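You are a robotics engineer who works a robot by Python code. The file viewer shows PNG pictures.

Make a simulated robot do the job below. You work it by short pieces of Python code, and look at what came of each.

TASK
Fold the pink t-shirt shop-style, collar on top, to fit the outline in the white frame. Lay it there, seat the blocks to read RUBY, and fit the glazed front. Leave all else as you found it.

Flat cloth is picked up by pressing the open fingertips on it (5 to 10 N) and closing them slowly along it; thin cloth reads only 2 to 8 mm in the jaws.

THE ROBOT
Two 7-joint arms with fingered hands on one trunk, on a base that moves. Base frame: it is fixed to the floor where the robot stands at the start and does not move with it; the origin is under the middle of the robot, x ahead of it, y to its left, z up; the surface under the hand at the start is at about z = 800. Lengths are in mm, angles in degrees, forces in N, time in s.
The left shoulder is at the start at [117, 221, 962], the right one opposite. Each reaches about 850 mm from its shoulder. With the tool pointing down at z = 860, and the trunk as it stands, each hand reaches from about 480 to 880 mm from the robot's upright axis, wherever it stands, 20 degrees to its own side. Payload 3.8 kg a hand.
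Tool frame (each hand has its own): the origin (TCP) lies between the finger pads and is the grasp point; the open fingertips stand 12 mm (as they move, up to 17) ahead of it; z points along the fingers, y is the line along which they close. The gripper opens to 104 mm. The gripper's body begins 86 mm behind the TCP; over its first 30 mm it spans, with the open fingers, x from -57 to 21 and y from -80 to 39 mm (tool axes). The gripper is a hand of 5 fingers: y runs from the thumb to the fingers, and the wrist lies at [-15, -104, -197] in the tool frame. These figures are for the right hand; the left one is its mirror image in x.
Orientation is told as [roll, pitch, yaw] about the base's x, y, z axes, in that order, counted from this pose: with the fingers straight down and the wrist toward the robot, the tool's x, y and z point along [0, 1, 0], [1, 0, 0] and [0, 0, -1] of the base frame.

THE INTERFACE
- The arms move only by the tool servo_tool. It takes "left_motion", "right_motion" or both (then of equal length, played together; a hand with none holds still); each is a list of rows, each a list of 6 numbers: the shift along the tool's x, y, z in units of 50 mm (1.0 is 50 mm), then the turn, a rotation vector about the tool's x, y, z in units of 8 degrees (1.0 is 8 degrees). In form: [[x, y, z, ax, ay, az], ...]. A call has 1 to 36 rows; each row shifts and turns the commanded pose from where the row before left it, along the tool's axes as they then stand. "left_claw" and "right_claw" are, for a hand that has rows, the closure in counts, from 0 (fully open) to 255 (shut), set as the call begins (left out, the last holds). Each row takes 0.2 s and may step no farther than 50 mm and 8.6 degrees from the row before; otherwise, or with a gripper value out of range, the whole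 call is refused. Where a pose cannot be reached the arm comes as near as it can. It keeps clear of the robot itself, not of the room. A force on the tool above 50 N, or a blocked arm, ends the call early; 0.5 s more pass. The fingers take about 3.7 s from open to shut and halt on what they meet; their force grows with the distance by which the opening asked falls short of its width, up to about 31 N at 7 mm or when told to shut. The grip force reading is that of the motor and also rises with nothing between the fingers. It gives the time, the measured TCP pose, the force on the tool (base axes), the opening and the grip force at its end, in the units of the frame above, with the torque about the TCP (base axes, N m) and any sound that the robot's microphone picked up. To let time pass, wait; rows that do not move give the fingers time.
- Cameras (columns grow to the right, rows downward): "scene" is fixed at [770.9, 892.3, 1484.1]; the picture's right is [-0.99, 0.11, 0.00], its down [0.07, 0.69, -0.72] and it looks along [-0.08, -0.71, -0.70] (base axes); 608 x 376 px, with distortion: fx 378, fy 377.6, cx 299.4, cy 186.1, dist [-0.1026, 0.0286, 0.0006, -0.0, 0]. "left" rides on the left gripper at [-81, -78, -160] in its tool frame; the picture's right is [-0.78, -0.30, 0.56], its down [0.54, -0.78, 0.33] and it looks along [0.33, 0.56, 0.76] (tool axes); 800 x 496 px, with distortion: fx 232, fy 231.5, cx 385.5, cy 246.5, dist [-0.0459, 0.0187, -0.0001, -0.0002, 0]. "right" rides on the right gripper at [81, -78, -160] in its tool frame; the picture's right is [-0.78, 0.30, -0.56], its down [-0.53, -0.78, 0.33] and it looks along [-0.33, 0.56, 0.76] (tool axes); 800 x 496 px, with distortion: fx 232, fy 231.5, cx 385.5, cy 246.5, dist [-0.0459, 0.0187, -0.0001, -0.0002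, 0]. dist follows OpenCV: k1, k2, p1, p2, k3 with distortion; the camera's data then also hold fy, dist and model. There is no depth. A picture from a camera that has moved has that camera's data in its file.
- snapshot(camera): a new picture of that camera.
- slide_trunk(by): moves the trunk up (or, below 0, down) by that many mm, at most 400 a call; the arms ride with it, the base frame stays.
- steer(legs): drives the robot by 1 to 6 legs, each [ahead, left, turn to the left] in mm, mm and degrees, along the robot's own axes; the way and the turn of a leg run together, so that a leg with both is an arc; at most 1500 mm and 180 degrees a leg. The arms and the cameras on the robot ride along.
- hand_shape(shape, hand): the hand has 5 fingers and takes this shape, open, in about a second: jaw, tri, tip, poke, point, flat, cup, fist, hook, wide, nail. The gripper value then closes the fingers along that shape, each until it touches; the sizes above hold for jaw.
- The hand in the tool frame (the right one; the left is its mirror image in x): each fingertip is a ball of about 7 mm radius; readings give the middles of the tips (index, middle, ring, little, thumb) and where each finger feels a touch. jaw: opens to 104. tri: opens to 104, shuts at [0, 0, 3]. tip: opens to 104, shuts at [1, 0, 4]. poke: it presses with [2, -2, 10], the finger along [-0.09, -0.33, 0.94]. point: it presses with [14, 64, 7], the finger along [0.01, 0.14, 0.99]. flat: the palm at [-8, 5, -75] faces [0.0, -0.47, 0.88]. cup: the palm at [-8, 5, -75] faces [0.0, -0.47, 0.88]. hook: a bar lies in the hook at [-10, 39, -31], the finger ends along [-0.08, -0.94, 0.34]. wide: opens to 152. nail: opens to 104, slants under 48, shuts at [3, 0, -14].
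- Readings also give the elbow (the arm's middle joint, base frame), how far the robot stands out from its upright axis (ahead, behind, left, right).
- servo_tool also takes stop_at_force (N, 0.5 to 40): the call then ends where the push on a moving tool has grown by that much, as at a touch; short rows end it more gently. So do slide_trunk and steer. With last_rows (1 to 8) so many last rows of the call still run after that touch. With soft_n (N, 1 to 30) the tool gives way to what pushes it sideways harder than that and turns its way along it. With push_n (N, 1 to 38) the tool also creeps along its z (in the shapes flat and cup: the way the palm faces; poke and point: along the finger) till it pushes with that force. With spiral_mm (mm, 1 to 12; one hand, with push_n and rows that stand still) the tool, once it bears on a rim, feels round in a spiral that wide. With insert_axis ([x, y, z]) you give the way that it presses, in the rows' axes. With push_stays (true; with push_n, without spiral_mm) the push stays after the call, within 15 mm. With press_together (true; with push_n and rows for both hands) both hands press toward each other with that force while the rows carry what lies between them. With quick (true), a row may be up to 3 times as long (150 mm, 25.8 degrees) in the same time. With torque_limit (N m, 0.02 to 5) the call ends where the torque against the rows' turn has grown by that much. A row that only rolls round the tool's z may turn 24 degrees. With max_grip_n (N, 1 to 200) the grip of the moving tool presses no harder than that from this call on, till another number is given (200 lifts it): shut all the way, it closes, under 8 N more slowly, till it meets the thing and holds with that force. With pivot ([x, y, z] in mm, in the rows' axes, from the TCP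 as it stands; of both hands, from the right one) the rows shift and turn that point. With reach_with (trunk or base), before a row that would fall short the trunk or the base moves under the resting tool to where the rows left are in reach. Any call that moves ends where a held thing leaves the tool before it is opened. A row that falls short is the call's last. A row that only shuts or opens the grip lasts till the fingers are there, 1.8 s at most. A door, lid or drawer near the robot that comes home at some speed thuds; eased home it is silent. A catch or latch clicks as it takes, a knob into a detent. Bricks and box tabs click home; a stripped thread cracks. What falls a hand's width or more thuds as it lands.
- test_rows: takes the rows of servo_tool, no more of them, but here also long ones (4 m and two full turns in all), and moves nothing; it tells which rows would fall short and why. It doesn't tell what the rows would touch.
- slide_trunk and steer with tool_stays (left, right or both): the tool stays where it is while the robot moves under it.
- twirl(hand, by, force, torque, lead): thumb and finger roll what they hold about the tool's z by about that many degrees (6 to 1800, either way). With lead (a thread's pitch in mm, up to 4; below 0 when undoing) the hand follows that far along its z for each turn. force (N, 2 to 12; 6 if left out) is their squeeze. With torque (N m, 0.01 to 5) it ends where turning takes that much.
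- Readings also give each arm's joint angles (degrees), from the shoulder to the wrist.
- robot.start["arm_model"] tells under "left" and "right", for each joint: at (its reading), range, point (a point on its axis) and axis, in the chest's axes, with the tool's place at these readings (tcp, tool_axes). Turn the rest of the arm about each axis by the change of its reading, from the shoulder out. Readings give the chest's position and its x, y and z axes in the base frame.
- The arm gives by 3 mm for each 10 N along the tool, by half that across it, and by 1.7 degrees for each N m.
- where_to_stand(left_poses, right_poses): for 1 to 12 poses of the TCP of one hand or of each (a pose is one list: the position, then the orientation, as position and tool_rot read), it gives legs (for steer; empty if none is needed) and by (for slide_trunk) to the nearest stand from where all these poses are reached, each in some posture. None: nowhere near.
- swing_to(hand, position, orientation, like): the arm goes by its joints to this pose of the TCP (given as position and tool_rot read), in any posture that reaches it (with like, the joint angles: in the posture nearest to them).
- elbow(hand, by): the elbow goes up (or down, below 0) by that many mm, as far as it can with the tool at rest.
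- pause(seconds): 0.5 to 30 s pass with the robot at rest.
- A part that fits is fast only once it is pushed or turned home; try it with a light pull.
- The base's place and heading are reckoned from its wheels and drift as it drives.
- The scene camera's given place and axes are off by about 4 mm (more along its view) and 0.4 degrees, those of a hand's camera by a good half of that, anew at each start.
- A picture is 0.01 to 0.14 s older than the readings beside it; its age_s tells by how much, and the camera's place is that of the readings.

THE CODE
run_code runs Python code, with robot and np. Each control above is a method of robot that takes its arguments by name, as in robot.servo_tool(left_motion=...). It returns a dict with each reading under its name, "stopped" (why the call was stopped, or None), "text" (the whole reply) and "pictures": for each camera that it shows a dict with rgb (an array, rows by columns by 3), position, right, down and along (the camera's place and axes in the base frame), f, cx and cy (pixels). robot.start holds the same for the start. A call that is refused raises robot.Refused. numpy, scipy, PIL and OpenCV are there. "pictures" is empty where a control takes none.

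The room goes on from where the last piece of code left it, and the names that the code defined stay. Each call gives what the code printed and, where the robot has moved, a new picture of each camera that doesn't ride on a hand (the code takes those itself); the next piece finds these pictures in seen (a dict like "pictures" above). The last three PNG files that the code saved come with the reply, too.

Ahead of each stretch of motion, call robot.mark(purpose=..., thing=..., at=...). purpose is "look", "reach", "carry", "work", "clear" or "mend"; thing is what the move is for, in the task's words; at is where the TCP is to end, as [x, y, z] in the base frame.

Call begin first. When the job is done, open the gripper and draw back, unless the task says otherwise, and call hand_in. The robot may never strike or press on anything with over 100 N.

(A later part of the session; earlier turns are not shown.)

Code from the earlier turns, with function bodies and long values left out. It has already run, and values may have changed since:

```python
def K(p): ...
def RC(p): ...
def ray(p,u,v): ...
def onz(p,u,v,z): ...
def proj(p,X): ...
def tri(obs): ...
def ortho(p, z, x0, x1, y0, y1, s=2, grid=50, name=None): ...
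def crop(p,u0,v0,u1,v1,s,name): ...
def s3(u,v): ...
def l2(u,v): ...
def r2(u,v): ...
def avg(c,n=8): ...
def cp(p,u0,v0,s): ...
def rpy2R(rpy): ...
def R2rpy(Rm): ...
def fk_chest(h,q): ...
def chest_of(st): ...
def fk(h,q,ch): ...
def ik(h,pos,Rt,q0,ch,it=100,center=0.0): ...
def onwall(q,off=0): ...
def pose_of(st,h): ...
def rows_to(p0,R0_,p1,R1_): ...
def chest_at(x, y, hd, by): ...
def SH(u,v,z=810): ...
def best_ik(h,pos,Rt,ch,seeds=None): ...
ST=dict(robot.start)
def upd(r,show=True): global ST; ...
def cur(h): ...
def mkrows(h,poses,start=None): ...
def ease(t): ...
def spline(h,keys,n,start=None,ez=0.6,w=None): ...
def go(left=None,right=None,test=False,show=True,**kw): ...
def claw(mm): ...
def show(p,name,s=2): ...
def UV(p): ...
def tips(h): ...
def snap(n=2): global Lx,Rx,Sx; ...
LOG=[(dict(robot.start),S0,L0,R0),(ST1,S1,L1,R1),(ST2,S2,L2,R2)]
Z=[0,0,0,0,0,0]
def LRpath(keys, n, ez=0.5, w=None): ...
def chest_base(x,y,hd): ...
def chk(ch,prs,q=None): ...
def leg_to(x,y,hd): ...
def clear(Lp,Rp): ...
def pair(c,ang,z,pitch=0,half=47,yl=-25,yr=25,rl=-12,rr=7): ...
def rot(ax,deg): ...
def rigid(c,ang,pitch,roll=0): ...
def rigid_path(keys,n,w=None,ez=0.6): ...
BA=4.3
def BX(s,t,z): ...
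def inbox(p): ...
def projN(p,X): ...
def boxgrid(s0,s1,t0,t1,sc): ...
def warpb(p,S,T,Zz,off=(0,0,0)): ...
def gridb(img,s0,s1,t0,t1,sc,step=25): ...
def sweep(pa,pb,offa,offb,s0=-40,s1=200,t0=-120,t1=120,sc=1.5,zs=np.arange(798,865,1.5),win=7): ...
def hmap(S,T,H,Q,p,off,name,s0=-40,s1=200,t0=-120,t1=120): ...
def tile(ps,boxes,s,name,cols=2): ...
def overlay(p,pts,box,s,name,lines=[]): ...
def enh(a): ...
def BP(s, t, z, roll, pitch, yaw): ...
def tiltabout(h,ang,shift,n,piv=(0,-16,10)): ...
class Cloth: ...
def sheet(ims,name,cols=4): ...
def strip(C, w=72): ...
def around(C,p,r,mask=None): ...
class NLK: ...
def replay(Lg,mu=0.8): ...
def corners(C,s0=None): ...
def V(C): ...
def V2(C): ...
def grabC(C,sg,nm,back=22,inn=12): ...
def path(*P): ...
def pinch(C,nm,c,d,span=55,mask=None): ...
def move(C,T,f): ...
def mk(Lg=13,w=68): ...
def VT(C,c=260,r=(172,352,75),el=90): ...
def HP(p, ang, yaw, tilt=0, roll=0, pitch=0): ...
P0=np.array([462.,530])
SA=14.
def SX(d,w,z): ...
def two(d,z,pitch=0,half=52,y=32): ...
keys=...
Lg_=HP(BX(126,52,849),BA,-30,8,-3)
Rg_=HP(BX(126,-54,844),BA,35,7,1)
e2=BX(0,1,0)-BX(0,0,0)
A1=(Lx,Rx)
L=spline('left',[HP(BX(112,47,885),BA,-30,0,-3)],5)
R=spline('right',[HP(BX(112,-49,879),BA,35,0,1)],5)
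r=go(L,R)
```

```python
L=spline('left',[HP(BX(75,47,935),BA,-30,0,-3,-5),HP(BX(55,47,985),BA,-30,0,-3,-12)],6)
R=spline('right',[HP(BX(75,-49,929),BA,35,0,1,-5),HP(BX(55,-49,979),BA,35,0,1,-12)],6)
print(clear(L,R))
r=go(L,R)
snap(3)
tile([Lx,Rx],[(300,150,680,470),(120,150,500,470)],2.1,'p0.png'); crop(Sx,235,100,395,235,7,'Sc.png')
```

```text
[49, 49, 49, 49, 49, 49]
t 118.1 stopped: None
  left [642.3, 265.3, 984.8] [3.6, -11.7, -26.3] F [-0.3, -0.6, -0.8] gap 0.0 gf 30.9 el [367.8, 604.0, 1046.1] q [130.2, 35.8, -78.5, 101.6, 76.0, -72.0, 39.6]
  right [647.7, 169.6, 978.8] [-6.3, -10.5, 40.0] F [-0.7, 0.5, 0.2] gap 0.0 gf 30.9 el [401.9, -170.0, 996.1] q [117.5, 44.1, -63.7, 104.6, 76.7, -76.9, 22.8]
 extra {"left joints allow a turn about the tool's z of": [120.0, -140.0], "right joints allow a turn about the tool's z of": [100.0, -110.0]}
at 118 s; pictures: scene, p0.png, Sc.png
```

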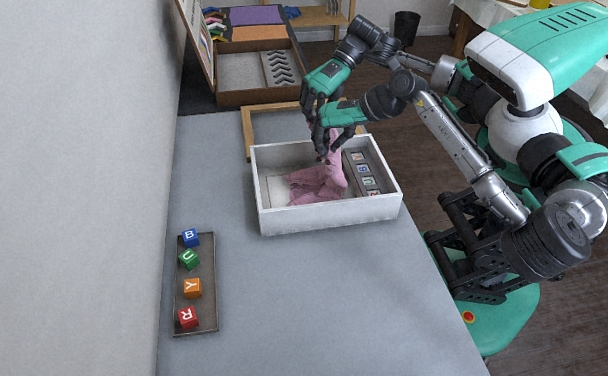

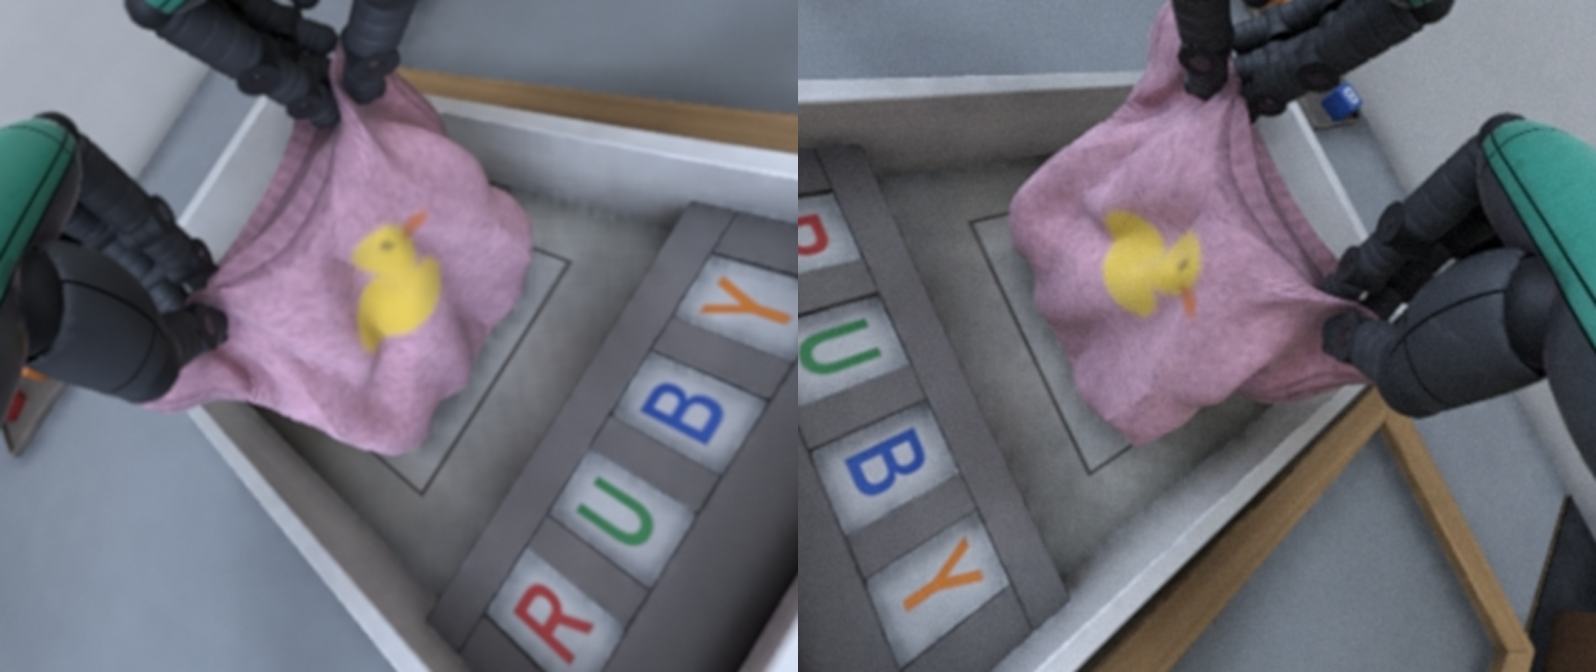

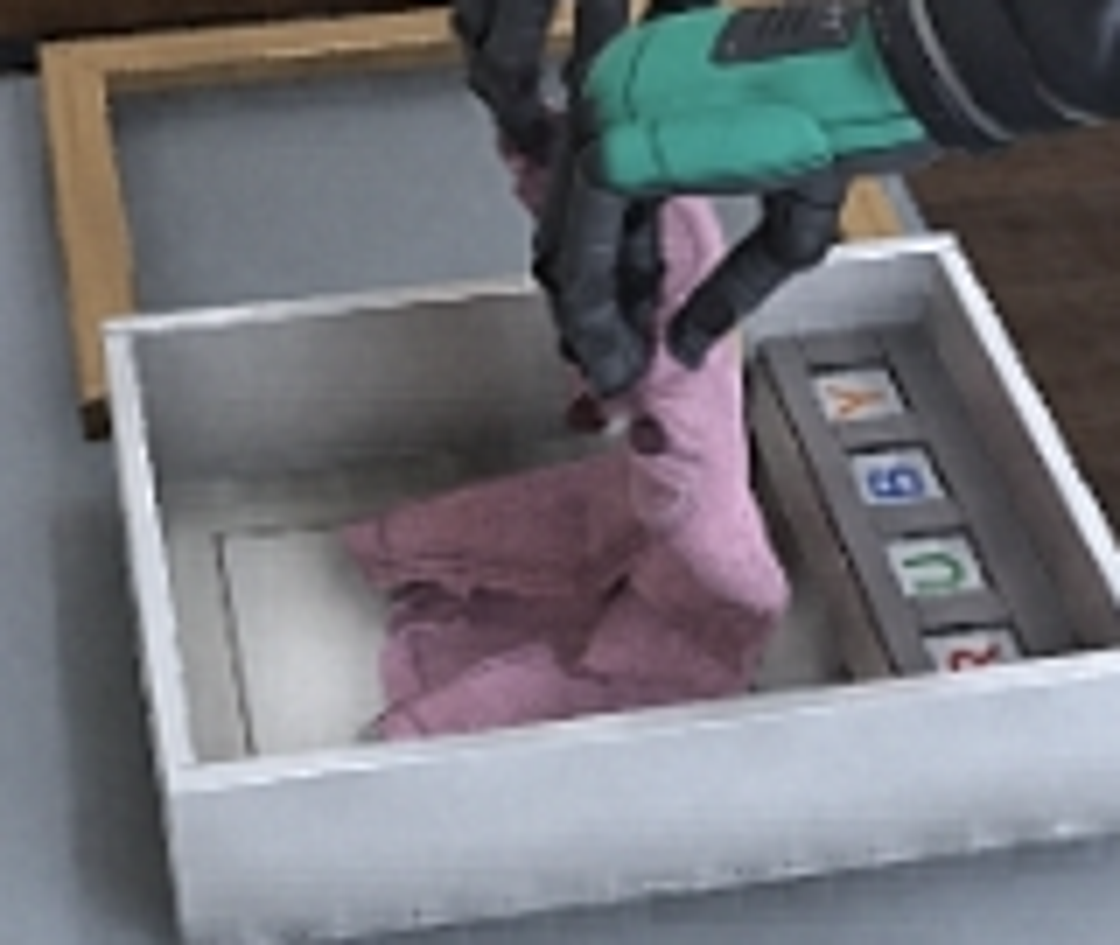

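```python
robot.mark(purpose='mend',thing='pink t-shirt',at=BX(90,47,1215).round().tolist())
r=robot.slide_trunk(by=80); upd(r); print(r['text'][-260:])
L=spline('left',[HP(BX(80,47,1150),BA,-30,0,-3,-25),HP(BX(85,47,1215),BA,-30,0,-3,-35)],6)
R=spline('right',[HP(BX(80,-49,1144),BA,35,0,1,-25),HP(BX(85,-49,1209),BA,35,0,1,-35)],6)
print(clear(L,R)); t=go(L,R,test=True)['text']
if 'every row' in t:
    r=go(L,R)
    snap(3)
    tile([Lx,Rx],[(300,150,700,496),(100,150,500,496)],2,'p0.png'); crop(Sx,235,0,395,200,5,'Sc.png')
```

```text
t 119.9 stopped: None
  left [643.1, 265.6, 1061.8] [3.4, -11.6, -26.4] F [-0.2, -0.7, -0.4] gap 0.0 gf 31.0 el [367.9, 557.8, 1047.0] q [96.8, 24.8, -51.8, 95.1, 56.4, -85.2, 27.5]
  right [649.4, 170.2, 1056.2] [-6.2, -10.5, 40.1] F [-0.9, 0.6, 0.2] gap 0.0 gf 30.7 el [391.9, -123.9, 1023.9] q [90.6, 32.1, -43.3, 97.9, 61.3, -86.1, 13.0]
3.9]
trunk travel left (down, up): [-150.0, 307.0]
robot x, y, heading: [33.9, 213.5, 3.9]
stands out: [650.0, 340.0, 400.0, 440.0]
chest position: [76.2, 216.1, 1072.3]
chest axes: [[0.9682, 0.0601, -0.2429], [-0.062, 0.9981, 0.0001], [0.2424, 0.015, 0.9701]]
[49, 49, 49, 49, 49, 49]
every row is in reach
left fingertips at the last pose, as now bent (base frame): [[671.0, 262.0, 1214.0], [677.0, 278.0, 1217.0], [680.0, 292.0, 1224.0], [679.0, 306.0, 1239.0], [661.0, 275.0, 1209.0]]
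right fingertips at the last pose, as now bent (base frame): [[675.0, 177.0, 1207.0], [686.0, 163.0, 1212.0], [691.0, 151.0, 1220.0], [694.0, 139.0, 1236.0], [669.0, 162.0, 1203.0]]
left_motion max step 32.9 5.0
right_motion max step 32.9 4.9
t 121.9 stopped: None
  left [669.9, 267.9, 1217.8] [17.2, -31.5, -31.3] F [-0.1, -0.5, -0.5] gap 0.0 gf 31.2 el [371.1, 545.0, 1107.2] q [109.5, 22.1, -50.2, 90.2, 47.4, -78.1, 21.6]
  right [676.7, 172.5, 1211.0] [-21.3, -28.5, 45.0] F [-0.7, 0.4, 0.9] gap 0.0 gf 30.8 el [402.0, -104.8, 1079.9] q [103.1, 28.0, -40.5, 92.8, 52.6, -79.9, 6.5]
 extra {"left joints allow a turn about the tool's z of": [90.0, -120.0], "right joints allow a turn about the tool's z of": [80.0, -90.0]}
at 125 s; pictures: scene, p0.png, Sc.png
```

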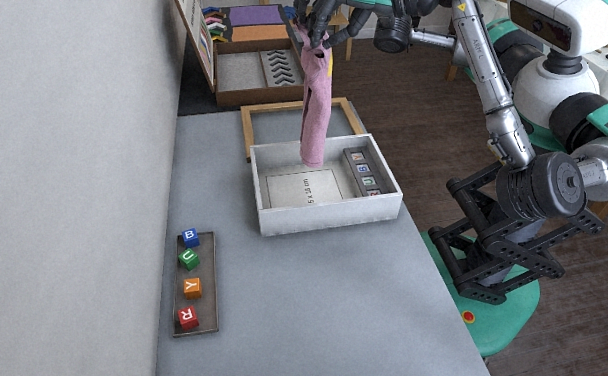

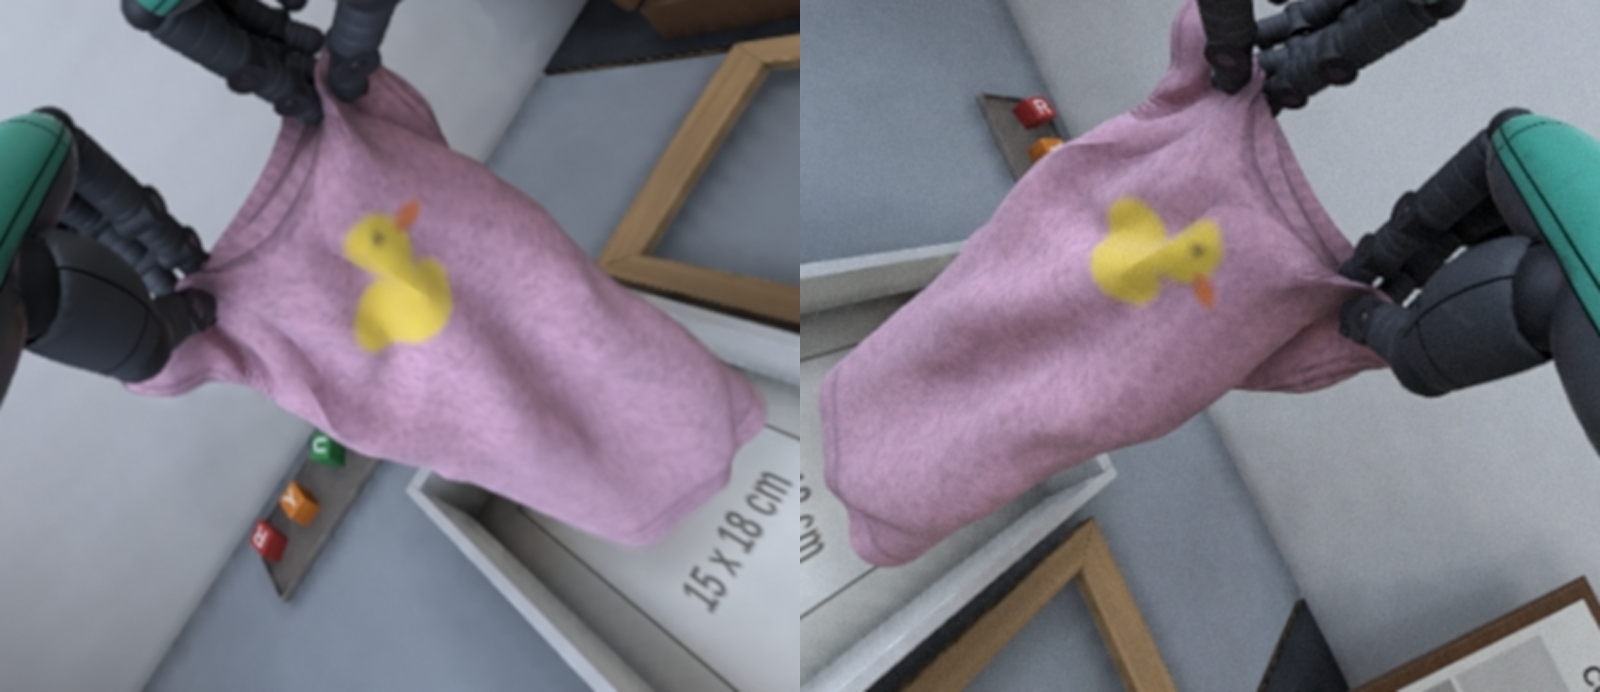

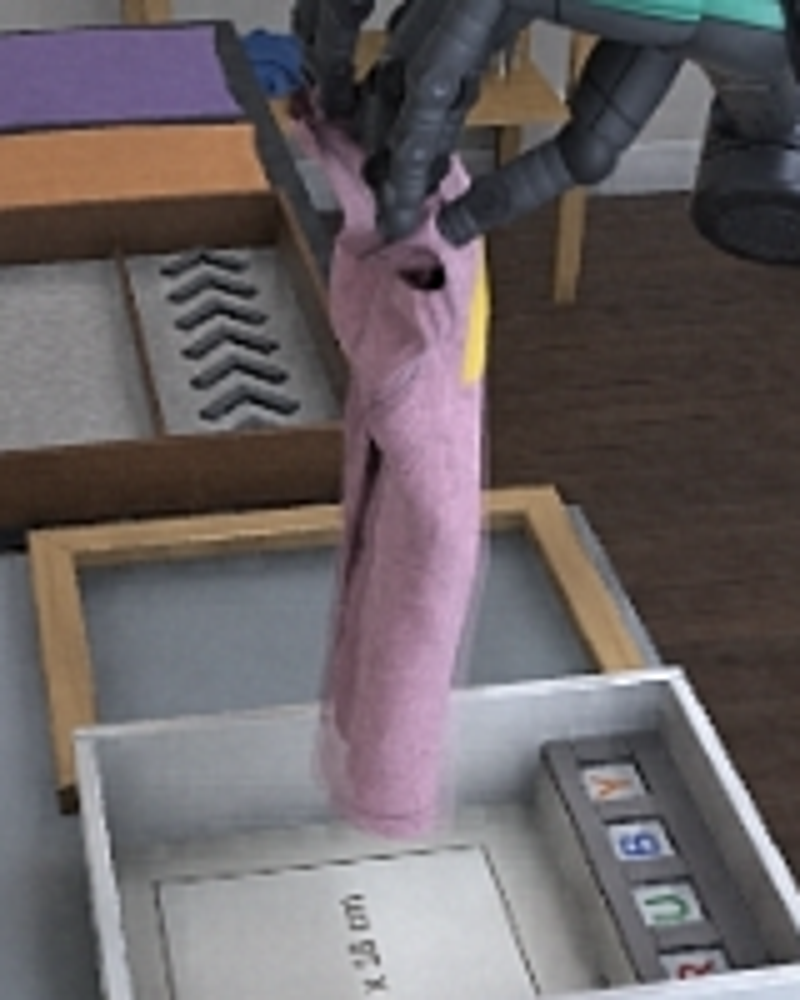

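```python
def oL(x,y): return (Lx,300+x/2,150+y/2)
def oR(x,y): return (Rx,100+(x-800)/2,150+y/2)
print(tri([oL(640,545),oR(828,378),(Sx,235+400/5,835/5)])); print(tri([oL(764,412),oR(870,565)]))
ch0=chest_of(ST); print(ch0); print(chest_base(33.9,213.5,3.9))
def chest_at(x,y,hd,st=None):
    st=st or ST; b=np.array(st['robot x, y, heading']); c=np.array(st['chest position']); A=np.array(st['chest axes']).T
    Rz=rot([0,0,1],hd-b[2]); return (np.array([x,y,0])+Rz@(c-[b[0],b[1],0]),Rz@A)
print(chest_at(33.9,213.5,3.9))
```

```text
(array([656.5, 254.7, 911.6]), [3.9, 6.6, 10.5])
(array([658.5, 154.5, 882.8]), [1.8, 1.8])
(array([  75.9,  216.3, 1071.6]), array([[ 9.681e-01, -6.200e-02,  2.427e-01],
       [ 6.010e-02,  9.981e-01,  1.520e-02],
       [-2.432e-01, -1.000e-04,  9.700e-01]]))
(array([113.71474231, 218.94122325, 976.        ]), array([[ 9.61770431e-01, -1.29742487e-01,  2.41104142e-01],
       [ 1.25806428e-01,  9.91571731e-01,  3.16721121e-02],
       [-2.43200000e-01, -1.00000000e-04,  9.70000000e-01]]))
(array([  75.9,  216.3, 1071.6]), array([[ 9.681e-01, -6.200e-02,  2.427e-01],
       [ 6.010e-02,  9.981e-01,  1.520e-02],
       [-2.432e-01, -1.000e-04,  9.700e-01]]))
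at 125 s; pictures: none, as the robot has not moved
```

```python
import io,contextlib
def qchk(ch,keys,v=False):
    q={h:np.array(ST[h+'_joint angles'],float) for h in('left','right')}
    b=io.StringIO()
    with contextlib.redirect_stdout(b): chk(ch,keys)
    import re
    out=[]
    for ln in b.getvalue().splitlines():
        if 'err' in ln:
            m=re.search(r'err (\S+) \[(.*?)\] el \[(.*?)\]',ln); qq=np.array(m.group(2).split(),float); el=np.array(m.group(3).split(),float)
            out.append(f"{ln[0].upper()} e{m.group(1)} q4={qq[3]:.0f} q6={qq[5]:.0f} el={el.astype(int).tolist()}")
    for i in range(0,len(out),2): print('  ',out[i],'|',out[i+1])
def mkkeys():
    return [two(375,1130,-35,48),two(200,980,-15,48),two(45,825,0,48),two(55,815,0,95,15),
      (HP(SX(70,-15,890),SA,-30,0,-15),HP(SX(55,-95,815),SA,30,0,10)),(HP(SX(55,95,900),SA,-30,0,-10),HP(SX(70,15,890),SA,30,0,15)),
      two(170,920,0,46),two(300,825,0,46)]
for b in [(90,340,15),(120,340,18),(120,340,12)]:
    print(b); qchk(chest_at(*b),mkkeys())
```

```text
(90, 340, 15)
   L e0 q4=64 q6=-57 el=[354, 740, 1055] | R e0 q4=52 q6=-55 el=[505, 230, 1080]
   L e0 q4=109 q6=-71 el=[253, 820, 984] | R e0 q4=100 q6=-81 el=[504, 146, 975]
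   L e0 q4=134 q6=-64 el=[142, 851, 968] | R e0 q4=124 q6=-82 el=[469, 83, 913]
   L e0 q4=135 q6=-64 el=[118, 858, 986] | R e0 q4=127 q6=-86 el=[474, 52, 940]
   L e0 q4=130 q6=-67 el=[197, 833, 952] | R e0 q4=128 q6=-72 el=[441, 21, 910]
   L e0 q4=132 q6=-59 el=[104, 865, 1021] | R e0 q4=116 q6=-78 el=[489, 127, 937]
   L e0 q4=106 q6=-77 el=[253, 818, 978] | R e0 q4=97 q6=-77 el=[510, 125, 1003]
   L e0 q4=67 q6=-65 el=[323, 749, 957] | R e0 q4=56 q6=-59 el=[501, 204, 983]
(120, 340, 18)
   L e0 q4=70 q6=-59 el=[362, 754, 1048] | R e0 q4=68 q6=-63 el=[550, 216, 1056]
   L e0 q4=113 q6=-72 el=[258, 827, 984] | R e0 q4=109 q6=-83 el=[546, 135, 984]
   L e0 q4=138 q6=-64 el=[144, 853, 968] | R e0 q4=131 q6=-84 el=[516, 83, 929]
   L e0 q4=139 q6=-64 el=[119, 859, 988] | R e0 q4=134 q6=-87 el=[520, 55, 958]
   L e0 q4=134 q6=-67 el=[202, 837, 951] | R e0 q4=136 q6=-72 el=[482, 15, 923]
   L e0 q4=135 q6=-58 el=[103, 865, 1024] | R e0 q4=123 q6=-80 el=[532, 129, 945]
   L e0 q4=110 q6=-77 el=[258, 825, 977] | R e0 q4=106 q6=-78 el=[550, 117, 1007]
   L e0 q4=73 q6=-65 el=[326, 762, 951] | R e0 q4=71 q6=-63 el=[541, 178, 970]
(120, 340, 12)
   L e0 q4=78 q6=-61 el=[372, 768, 1039] | R e0 q4=58 q6=-57 el=[527, 215, 1078]
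   L e0 q4=118 q6=-70 el=[260, 838, 992] | R e0 q4=103 q6=-81 el=[526, 137, 984]
   L e0 q4=143 q6=-56 el=[147, 863, 1017] | R e0 q4=126 q6=-83 el=[496, 82, 924]
   L e1 q4=143 q6=-55 el=[126, 865, 1050] | R e0 q4=129 q6=-86 el=[501, 52, 953]
   L e0 q4=139 q6=-65 el=[203, 846, 968] | R e0 q4=131 q6=-73 el=[466, 17, 915]
   L e0 q4=139 q6=-40 el=[94, 854, 1122] | R e0 q4=118 q6=-78 el=[513, 125, 947]
   L e0 q4=116 q6=-78 el=[263, 830, 972] | R e0 q4=100 q6=-76 el=[532, 118, 1011]
   L e0 q4=81 q6=-68 el=[331, 772, 938] | R e0 q4=61 q6=-60 el=[522, 188, 983]
at 125 s; pictures: none, as the robot has not moved
```

```python
for i in (2,3,5,12,13,15,17):
    s=LOG[i][0]; print(i,s['right_position'],s['right_tool_rot'],s['right_elbow'],s['right_joint angles'],s['robot x, y, heading'],s['chest position'])
def elbows(h,pose,ch):
    # sweep the arm's self-motion from the present posture
    q=np.array(ST[h+'_joint angles'],float); out=[]
    rng=np.random.default_rng(0)
    for k in range(25):
        r=ik(h,pose[0],pose[1],q+rng.normal(0,18,7),ch)
        out.append(r)
    return out
o=elbows('right',two(45,825,0,48)[1],chest_at(90,340,15)); print(o[0]); print(fk('right',np.array(ST['right_joint angles']),chest_of(ST)))
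```

```text
2 [599.0, 400.4, 944.5] [-0.1, 0.2, 38.3] [467.3, 27.9, 1013.0] [121.5, 31.0, -70.0, 102.8, 78.4, -85.0, 41.8] [42.5, 316.7, 8.3] [123.9, 329.0, 975.9]
3 [615.3, 401.1, 829.3] [0.1, 0.0, 28.2] [470.0, 20.1, 965.1] [112.3, 32.9, -78.9, 108.9, 62.9, -79.4, 56.4] [42.5, 316.6, 8.3] [124.3, 329.2, 975.4]
5 [658.8, 397.2, 810.1] [-0.1, -0.4, 18.9] [474.9, 36.0, 955.9] [110.4, 29.6, -80.5, 100.7, 57.5, -79.9, 60.7] [42.5, 316.6, 8.3] [122.6, 328.5, 976.1]
12 [712.2, 405.4, 815.4] [-8.2, -18.8, 14.3] [480.2, 57.1, 954.0] [110.6, 25.6, -86.9, 100.0, 33.7, -80.0, 70.8] [42.5, 316.6, 8.3] [123.8, 329.2, 976.2]
13 [689.3, 384.1, 934.5] [-0.2, -0.3, 58.0] [475.0, 42.0, 992.0] [116.1, 28.0, -66.7, 80.0, 87.1, -78.0, 2.5] [42.5, 316.6, 8.3] [123.5, 329.0, 976.7]
15 [791.7, 566.3, 812.7] [6.6, -1.7, 121.3] [688.1, 236.9, 928.9] [103.1, 20.3, -63.0, 57.5, 106.4, -90.6, -56.4] [201.9, 338.0, 25.3] [271.6, 370.6, 976.3]
17 [784.7, 566.1, 881.1] [8.9, -2.3, 121.5] [685.9, 251.1, 962.0] [109.4, 17.4, -60.0, 53.2, 108.5, -97.5, -52.2] [201.9, 338.0, 25.2] [273.3, 371.1, 976.1]
(array([ 64.73345838,  28.97267245, -62.06532608, 123.90249786,
        36.67781305, -83.6146539 ,  46.84208626]), np.float64(5.75812071360407e-07), np.float64(8.305167252081513e-08), array([463.04291602,  86.56536731, 902.91967576]))
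(array([ 676.69144941,  171.58945652, 1211.97331416]), array([[-0.53483263,  0.62274544,  0.57109998],
       [ 0.78252352,  0.62010084,  0.05660075],
       [-0.31884592,  0.47719943, -0.81896103]]), array([[ 123.69743   ,   66.77066   , 1062.0815    ],
       [ 127.98319051,   -2.0977574 , 1062.0893885 ],
       [ 207.79491137,  -38.38126063, 1060.84026553],
       [ 402.12231215, -105.38827489, 1080.18203886],
       [ 454.27540231,  -52.63128682, 1160.02978909],
       [ 507.03862759,   83.81962999, 1328.45139352],
       [ 552.79410501,  106.87857151, 1308.31822042]]), array([[ 6.20725394e-02, -9.98095500e-01, -2.13199998e-05],
       [-1.65879657e-02, -1.07544298e-03, -9.99884700e-01],
       [ 9.10263912e-01, -4.13752981e-01, -1.46824931e-02],
       [-3.03788501e-01, -6.91582410e-01,  6.55318473e-01],
       [ 2.36428265e-01,  6.11636084e-01,  7.55024243e-01],
       [ 5.48692429e-01, -7.25308806e-01,  4.15775814e-01],
       [ 8.30884803e-01,  4.18410587e-01, -3.66807338e-01]]))
at 125 s; pictures: none, as the robot has not moved
```

```python
def selfm(h,pose,ch,n=30):
    q=np.array(ST[h+'_joint angles'],float); rng=np.random.default_rng(0); o=[]
    for k in range(n):
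        r=ik(h,pose[0],pose[1],q+rng.normal(0,28,7),ch)
        if r[1]<1 and r[2]<.02: o.append(r)
    o.sort(key=lambda r:r[3][2]); return o
np.set_printoptions(suppress=True,linewidth=200)
for nm,k in (('lay',two(45,825,0,48)[1]),('Cpin',HP(SX(55,-95,815),SA,20,0,6))):
    print(nm)
    for r in selfm('right',k,chest_at(100,340,16))[::3]: print('  ',r[0].round(),r[3].round())
```

```text
lay
   [  25.   -8.  -31.  126.    1. -101.    3.] [300. 224. 785.]
   [  25.   -8.  -31.  126.    0. -101.    3.] [297. 226. 785.]
   [  23.  -12.  -30.  126.   -3. -101.   -1.] [281. 241. 787.]
   [  22.  -14.  -29.  126.   -4. -101.   -3.] [276. 246. 788.]
   [ 42.  14. -43. 126.  20. -96.  28.] [398. 141. 817.]
   [ 49.  20. -49. 126.  26. -93.  36.] [429. 118. 842.]
   [ 59.  27. -57. 126.  33. -88.  44.] [461.  96. 880.]
   [ 64.  30. -62. 126.  36. -85.  49.] [476.  87. 902.]
   [ 74.  34. -71. 126.  40. -79.  55.] [495.  77. 942.]
   [ 95.  37. -90. 126.  47. -69.  67.] [ 517.   71. 1020.]
Cpin
   [  23.   -3.  -27.  130.   -0. -100.   12.] [296. 193. 778.]
   [ 20.  -8. -26. 130.  -4. -99.   6.] [278. 213. 779.]
   [  24.    1.  -29.  130.    2. -100.   15.] [309. 180. 779.]
   [ 18. -11. -25. 130.  -6. -99.   3.] [266. 226. 780.]
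   [ 37.  19. -39. 130.  17. -96.  35.] [383. 108. 811.]
   [ 44.  27. -45. 130.  23. -93.  43.] [414.  82. 838.]
   [ 54.  34. -54. 130.  30. -88.  53.] [447.  57. 878.]
   [ 59.  37. -59. 130.  32. -86.  57.] [459.  50. 897.]
   [ 70.  41. -68. 130.  36. -81.  64.] [479.  39. 936.]
   [ 111.   42. -108.  130.   46.  -63.   86.] [ 510.   43. 1083.]
at 125 s; pictures: none, as the robot has not moved
```

```python
P0=np.array([462.,512]); SA=12.; BS=(80,330,16)
def twoL(d,z,pitch=0,half=48,w=0): return (HP(SX(d,w+half,z+3),SA,-30,0,-3,pitch),HP(SX(d,w-half,z-3),SA,35,0,1,pitch))
def relpose(pose,bfrom,bto):
    Rz=rot([0,0,1],bto[2]-bfrom[2]); return (np.array([bto[0],bto[1],0])+Rz@(pose[0]-[bfrom[0],bfrom[1],0]),Rz@pose[1])
b0=ST['robot x, y, heading']; tl,tr=twoL(335,1230,-35)
tl0,tr0=relpose(tl,BS,b0),relpose(tr,BS,b0); print(tl0[0],tr0[0])
L=spline('left',[tl0],6); R=spline('right',[tr0],6)
print(clear(L,R)); t=go(L,R,test=True)['text']
if 'every row' in t:
    robot.mark(purpose='mend',thing='pink t-shirt',at=SX(335,48,1155).round().tolist())
    r=go(L,R)
    lg=leg_to(*BS); print(lg)
    r=robot.steer(legs=[lg] if np.ndim(lg)==1 else lg); upd(r)
    r=robot.slide_trunk(by=-80); upd(r)
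    snap(3); print(ST['robot x, y, heading'],ST['chest position'])
    tile([Lx,Rx],[(300,150,700,496),(100,150,500,496)],2,'p0.png')
```

```text
[ 780.64704042  358.79749995 1233.        ] [ 780.47948889  262.79764617 1227.        ]
[49, 49, 49, 49, 49, 49]
every row is in reach
left fingertips at the last pose, as now bent (base frame): [[782.0, 352.0, 1229.0], [790.0, 368.0, 1233.0], [793.0, 381.0, 1239.0], [793.0, 395.0, 1254.0], [773.0, 365.0, 1225.0]]
right fingertips at the last pose, as now bent (base frame): [[779.0, 267.0, 1223.0], [788.0, 253.0, 1228.0], [793.0, 240.0, 1236.0], [795.0, 228.0, 1252.0], [773.0, 253.0, 1219.0]]
left_motion max step 30.4 1.0
right_motion max step 29.2 0.9
t 127.0 stopped: None
  left [780.1, 358.4, 1233.3] [17.0, -31.1, -35.8] F [-0.3, -0.7, -0.5] gap 0.0 gf 30.5 el [373.9, 526.9, 1126.0] q [112.8, 18.0, -44.4, 56.3, 58.8, -64.4, -9.8]
  right [780.5, 262.4, 1226.7] [-21.2, -28.8, 41.0] F [-0.9, 0.0, 0.8] gap 0.0 gf 30.8 el [411.1, 16.0, 1137.9] q [115.3, 4.2, -47.2, 51.5, 44.0, -65.9, 0.3]
 extra {"left joints allow a turn about the tool's z of": [30.0, -90.0], "right joints allow a turn about the tool's z of": [70.0, -30.0]}
[65.6584346888002, 106.98084523985791, 12.1]
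t 128.9 stopped: None
  left [778.7, 629.6, 1232.1] [16.9, -31.2, -23.5] F [-0.2, -0.3, -0.7] gap 0.0 gf 30.7 el [345.0, 705.9, 1125.0] q [112.8, 18.1, -44.4, 56.4, 58.7, -64.4, -9.7]
  right [799.0, 535.8, 1226.3] [-21.4, -28.5, 52.8] F [-0.9, 0.0, 0.5] gap 0.0 gf 30.8 el [490.0, 214.9, 1137.9] q [115.4, 4.1, -47.4, 51.5, 43.7, -66.2, 0.7]
t 130.7 stopped: None
  left [775.1, 625.3, 1157.1] [17.0, -31.4, -23.7] F [-0.1, -0.6, -0.3] gap 0.0 gf 31.1 el [396.0, 697.0, 999.9] q [114.3, 12.1, -24.9, 65.8, 43.2, -77.8, -11.1]
  right [795.2, 531.8, 1150.8] [-21.6, -28.5, 53.0] F [-1.0, -0.2, 1.0] gap 0.0 gf 30.4 el [524.1, 248.1, 1013.1] q [117.0, -2.0, -28.5, 61.0, 27.2, -78.9, -3.8]
[82.2, 325.8, 15.8] [155.9, 349.1, 977.8]
at 133 s; pictures: scene, p0.png
```

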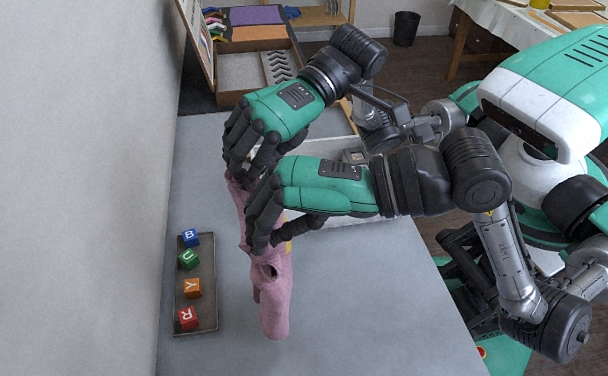

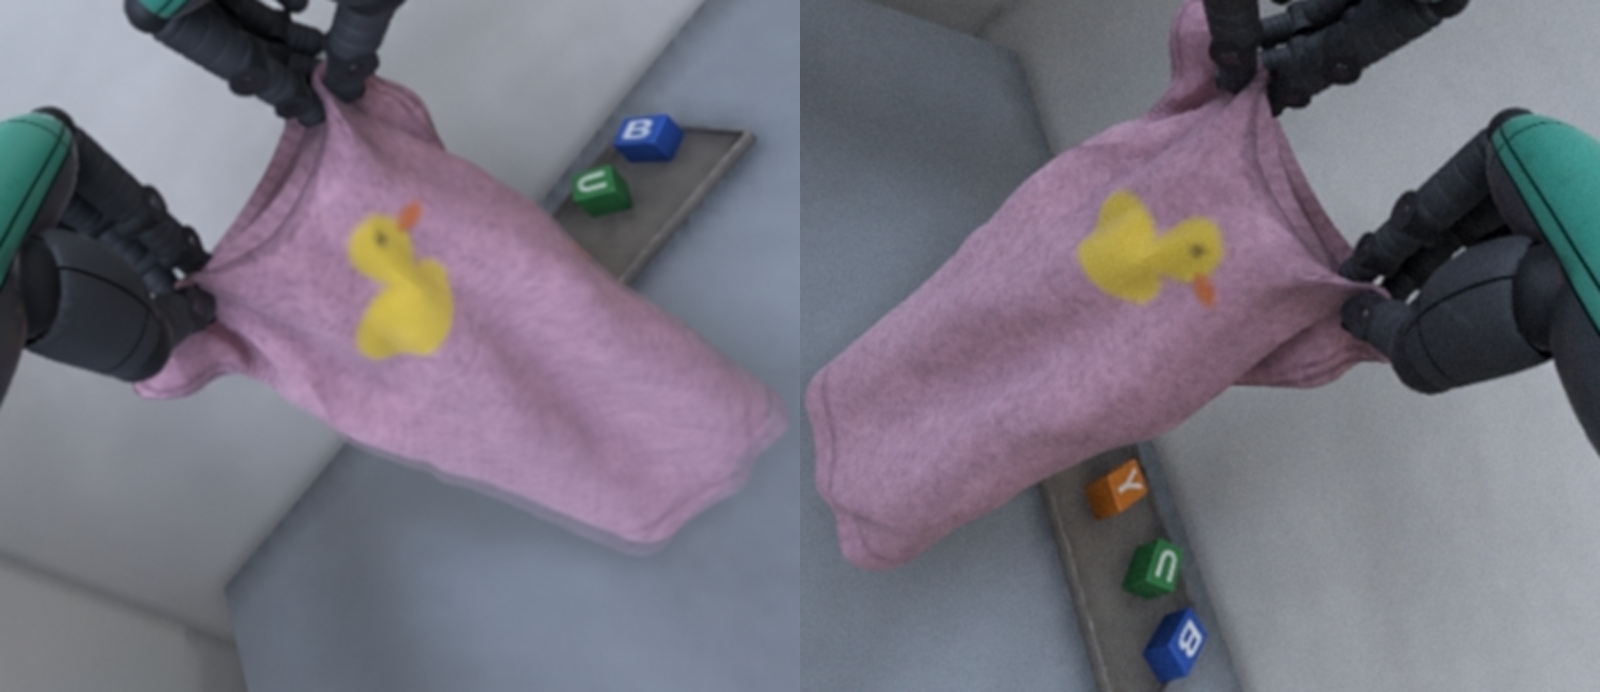

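```python
robot.mark(purpose='mend',thing='pink t-shirt',at=SX(42,48,830).round().tolist())
K=[twoL(358,1142,-35),twoL(345,1118,-33),twoL(270,1080,-27),twoL(180,1005,-16),twoL(115,940,-8)]
L=spline('left',[k[0] for k in K],15); R=spline('right',[k[1] for k in K],15)
print(min(clear(L,R))); t=go(L,R,test=True)['text']
if 'every row' in t:
    r=go(L,R); snap(2)
    tile([Lx,Rx],[(300,100,700,496),(100,100,500,496)],2,'p0.png'); crop(Sx,220,180,480,376,4,'Sc.png')
```

```text
49
every row is in reach
left fingertips at the last pose, as now bent (base frame): [[568.0, 579.0, 936.0], [573.0, 596.0, 935.0], [576.0, 611.0, 939.0], [580.0, 626.0, 953.0], [557.0, 590.0, 936.0]]
right fingertips at the last pose, as now bent (base frame): [[584.0, 497.0, 929.0], [597.0, 484.0, 930.0], [607.0, 474.0, 935.0], [618.0, 464.0, 948.0], [580.0, 483.0, 930.0]]
left_motion max step 30.6 2.9
right_motion max step 30.6 2.9
t 136.9 stopped: stopped in row 15 (right hand): the arm was blocked (forearm on something outside); the commanded pose is now the measured one
  left [584.0, 587.3, 958.5] [2.8, -10.3, -18.4] F [-0.6, -0.2, -0.1] gap 0.0 gf 30.9 el [314.0, 788.0, 878.1] q [86.3, 35.4, -26.2, 118.3, 62.5, -100.2, 20.4]
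  right [605.1, 494.2, 954.4] [-5.1, -9.6, 47.5] F [-0.6, 0.3, 0.4] gap 0.0 gf 30.6 el [544.1, 143.8, 922.0] q [100.1, 20.4, -47.5, 112.1, 52.3, -99.9, 37.0]
 extra {"left joints allow a turn about the tool's z of": [180.0, -170.0], "right joints allow a turn about the tool's z of": [100.0, -150.0], 'the right forearm leant on something, up to 26 N': '', 'stops so far': 1, 'stopped in row 15 (right hand)': 'the arm was blocked (forearm on something outside); the commanded pose is now the measured one'}
at 139 s; pictures: scene, p0.png, Sc.png
```

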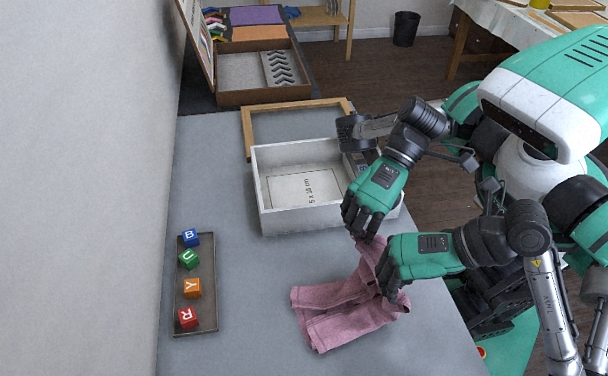

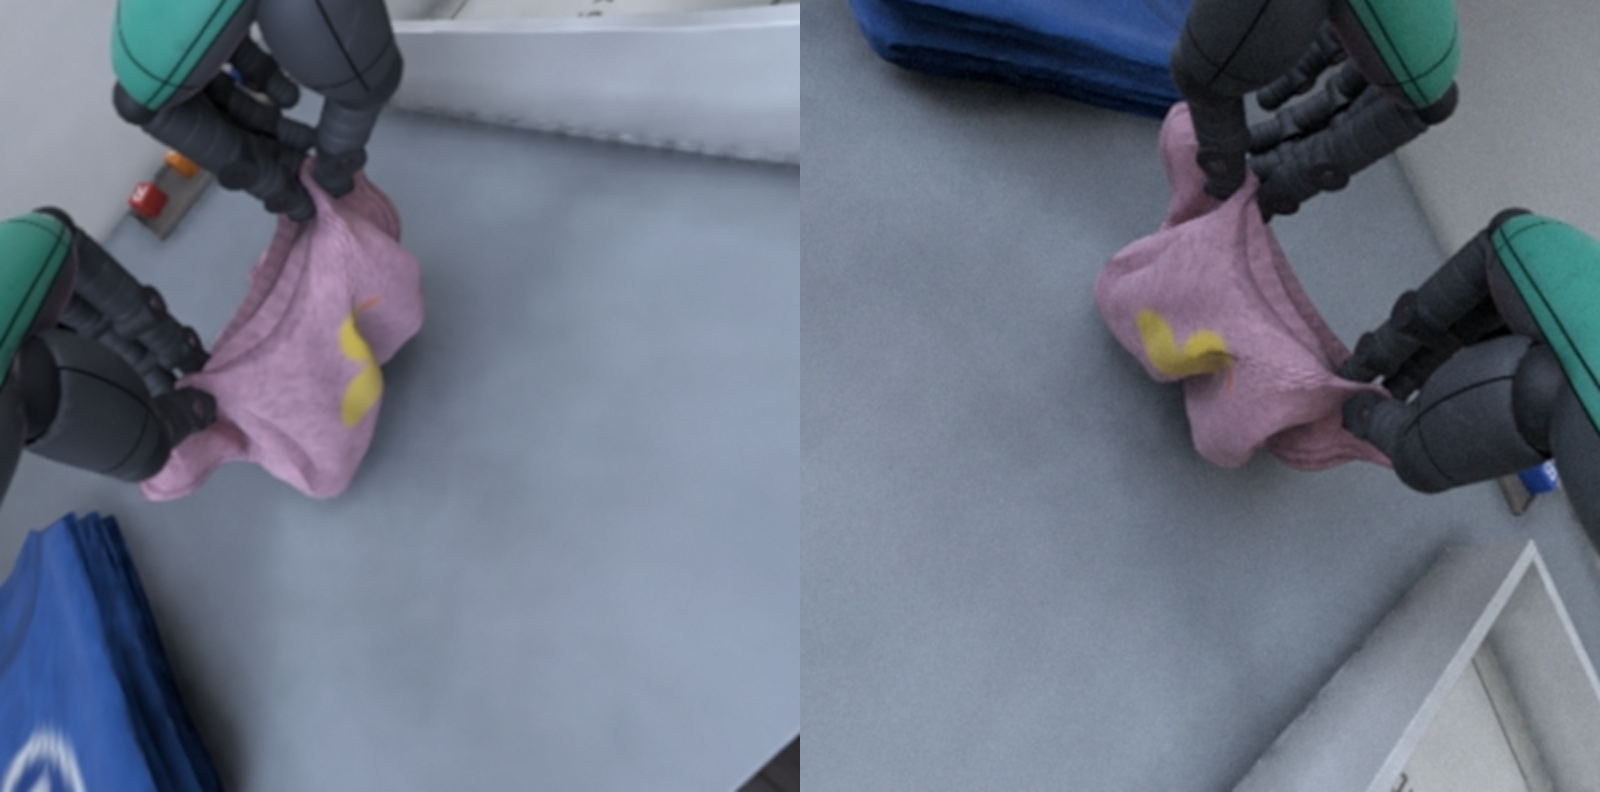

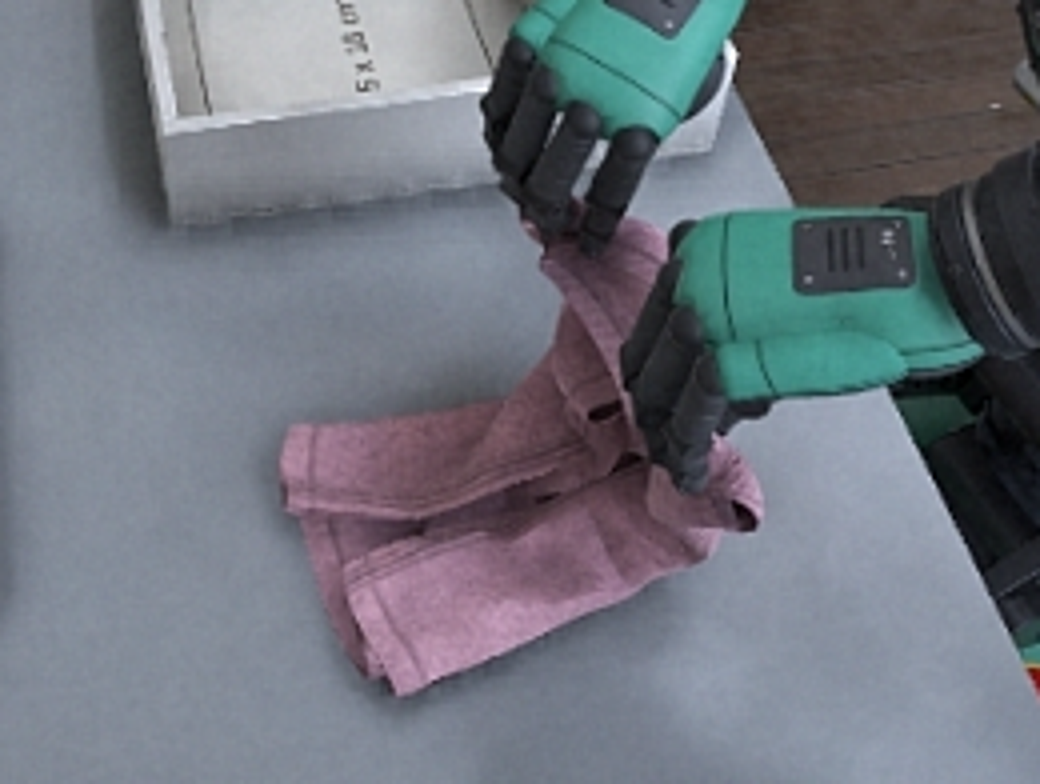

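```python
robot.mark(purpose='mend',thing='pink t-shirt',at=cur('right')[0].round().tolist())
r=robot.elbow(hand='right',by=130); upd(r)
r=robot.elbow(hand='left',by=120); upd(r)
snap(4)
tile([LOG[25][1],Sx],[(230,90,420,245)]*2,4,'Sc.png')
print(len(LOG),[ (i,l[0]['time_s']) for i,l in enumerate(LOG)][-12:])
```

```text
t 140.6 stopped: None
  left [584.0, 587.0, 958.1] [2.8, -10.3, -18.5] F [-0.2, -0.2, -0.4] gap 0.0 gf 31.3 el [314.0, 788.0, 878.1] q [86.0, 35.4, -26.3, 118.4, 62.4, -100.1, 20.4]
  right [604.6, 494.3, 954.3] [-4.9, -9.6, 47.2] F [-0.7, 0.2, 0.1] gap 0.0 gf 31.1 el [522.1, 76.0, 1053.9] q [132.1, 34.5, -81.3, 112.1, 74.7, -74.3, 49.9]
 extra {'stops so far': 1}
t 142.3 stopped: None
  left [584.1, 587.1, 958.4] [2.9, -10.4, -18.5] F [-0.2, -0.4, -0.4] gap 0.0 gf 30.9 el [241.2, 844.0, 993.9] q [119.1, 57.6, -66.1, 118.4, 82.6, -73.6, 28.8]
  right [605.3, 494.0, 954.4] [-4.9, -9.6, 47.3] F [-0.6, 0.1, 0.4] gap 0.0 gf 30.9 el [523.1, 75.9, 1053.2] q [132.3, 34.5, -81.0, 112.1, 74.9, -74.5, 49.8]
 extra {'stops so far': 1}
39 [(27, 97.3), (28, 98.9), (29, 101.7), (30, 106.1), (31, 110.4), (32, 112.9), (33, 114.4), (34, 118.1), (35, 121.9), (36, 130.7), (37, 136.9), (38, 142.3)]
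at 146 s; pictures: scene, Sc.png
```

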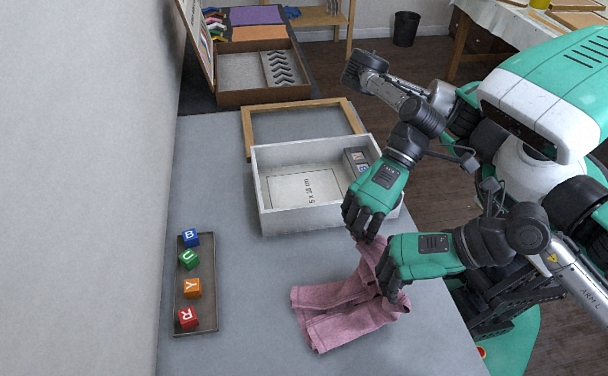

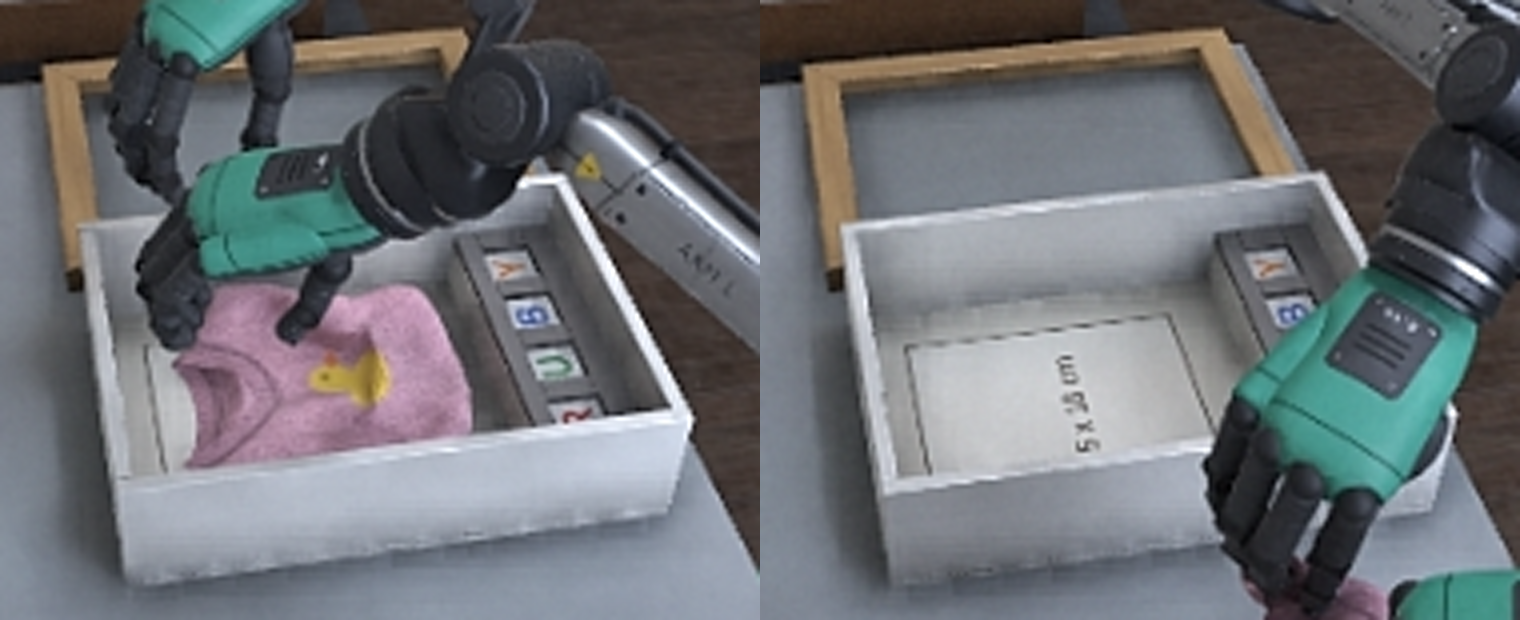

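```python
def elpath(h,poses,st=None,ch=None,q=None):
    st=st or ST; q=np.array(st[h+'_joint angles'],float) if q is None else q; ch=ch or chest_of(st); E=[];Qs=[];err=0
    for p,R in poses:
        q,e,_,el=ik(h,p,R,q,ch); E.append(el); Qs.append(q); err=max(err,e)
    return np.array(E),np.array(Qs),err
E,Qs,e=elpath('right',R,LOG[36][0]); print(E[-3:].round(),Qs[-2].round())
def safe(L=None,R=None):
    for h,P in (('left',L),('right',R)):
        if P:
            E,Qs,e=elpath(h,P); i=E[:,2].argmin()
            print(h,'err %.1f'%e,'lowest elbow',E[i].round(),'max y',E[:,1].max().round(),'end',E[-1].round(),'q end',Qs[-1].round(),'max q4',Qs[:,3].max().round())
    if L and R: print('hands',min(clear(L,R)))
K=[twoL(85,885,-5),twoL(42,838,0),twoL(30,828,0)]
L=spline('left',[k[0] for k in K],8); R=spline('right',[k[1] for k in K],8)
safe(L,R)
ortho(Sx,806,380,950,330,760,2,50,'tab.png')
```

```text
[[543. 140. 932.]
 [542. 135. 928.]
 [542. 132. 925.]] [101.  22. -50. 114.  55. -99.  40.]
left err 0.0 lowest elbow [170. 864. 962.] max y 864.0 end [170. 864. 962.] q end [108.  73. -71. 141.  80. -68.  39.] max q4 141.0
right err 0.0 lowest elbow [ 529.   64. 1019.] max y 74.0 end [ 529.   64. 1019.] q end [126.  38. -90. 132.  69. -73.  69.] max q4 132.0
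hands 49
at 146 s; pictures: tab.png
```

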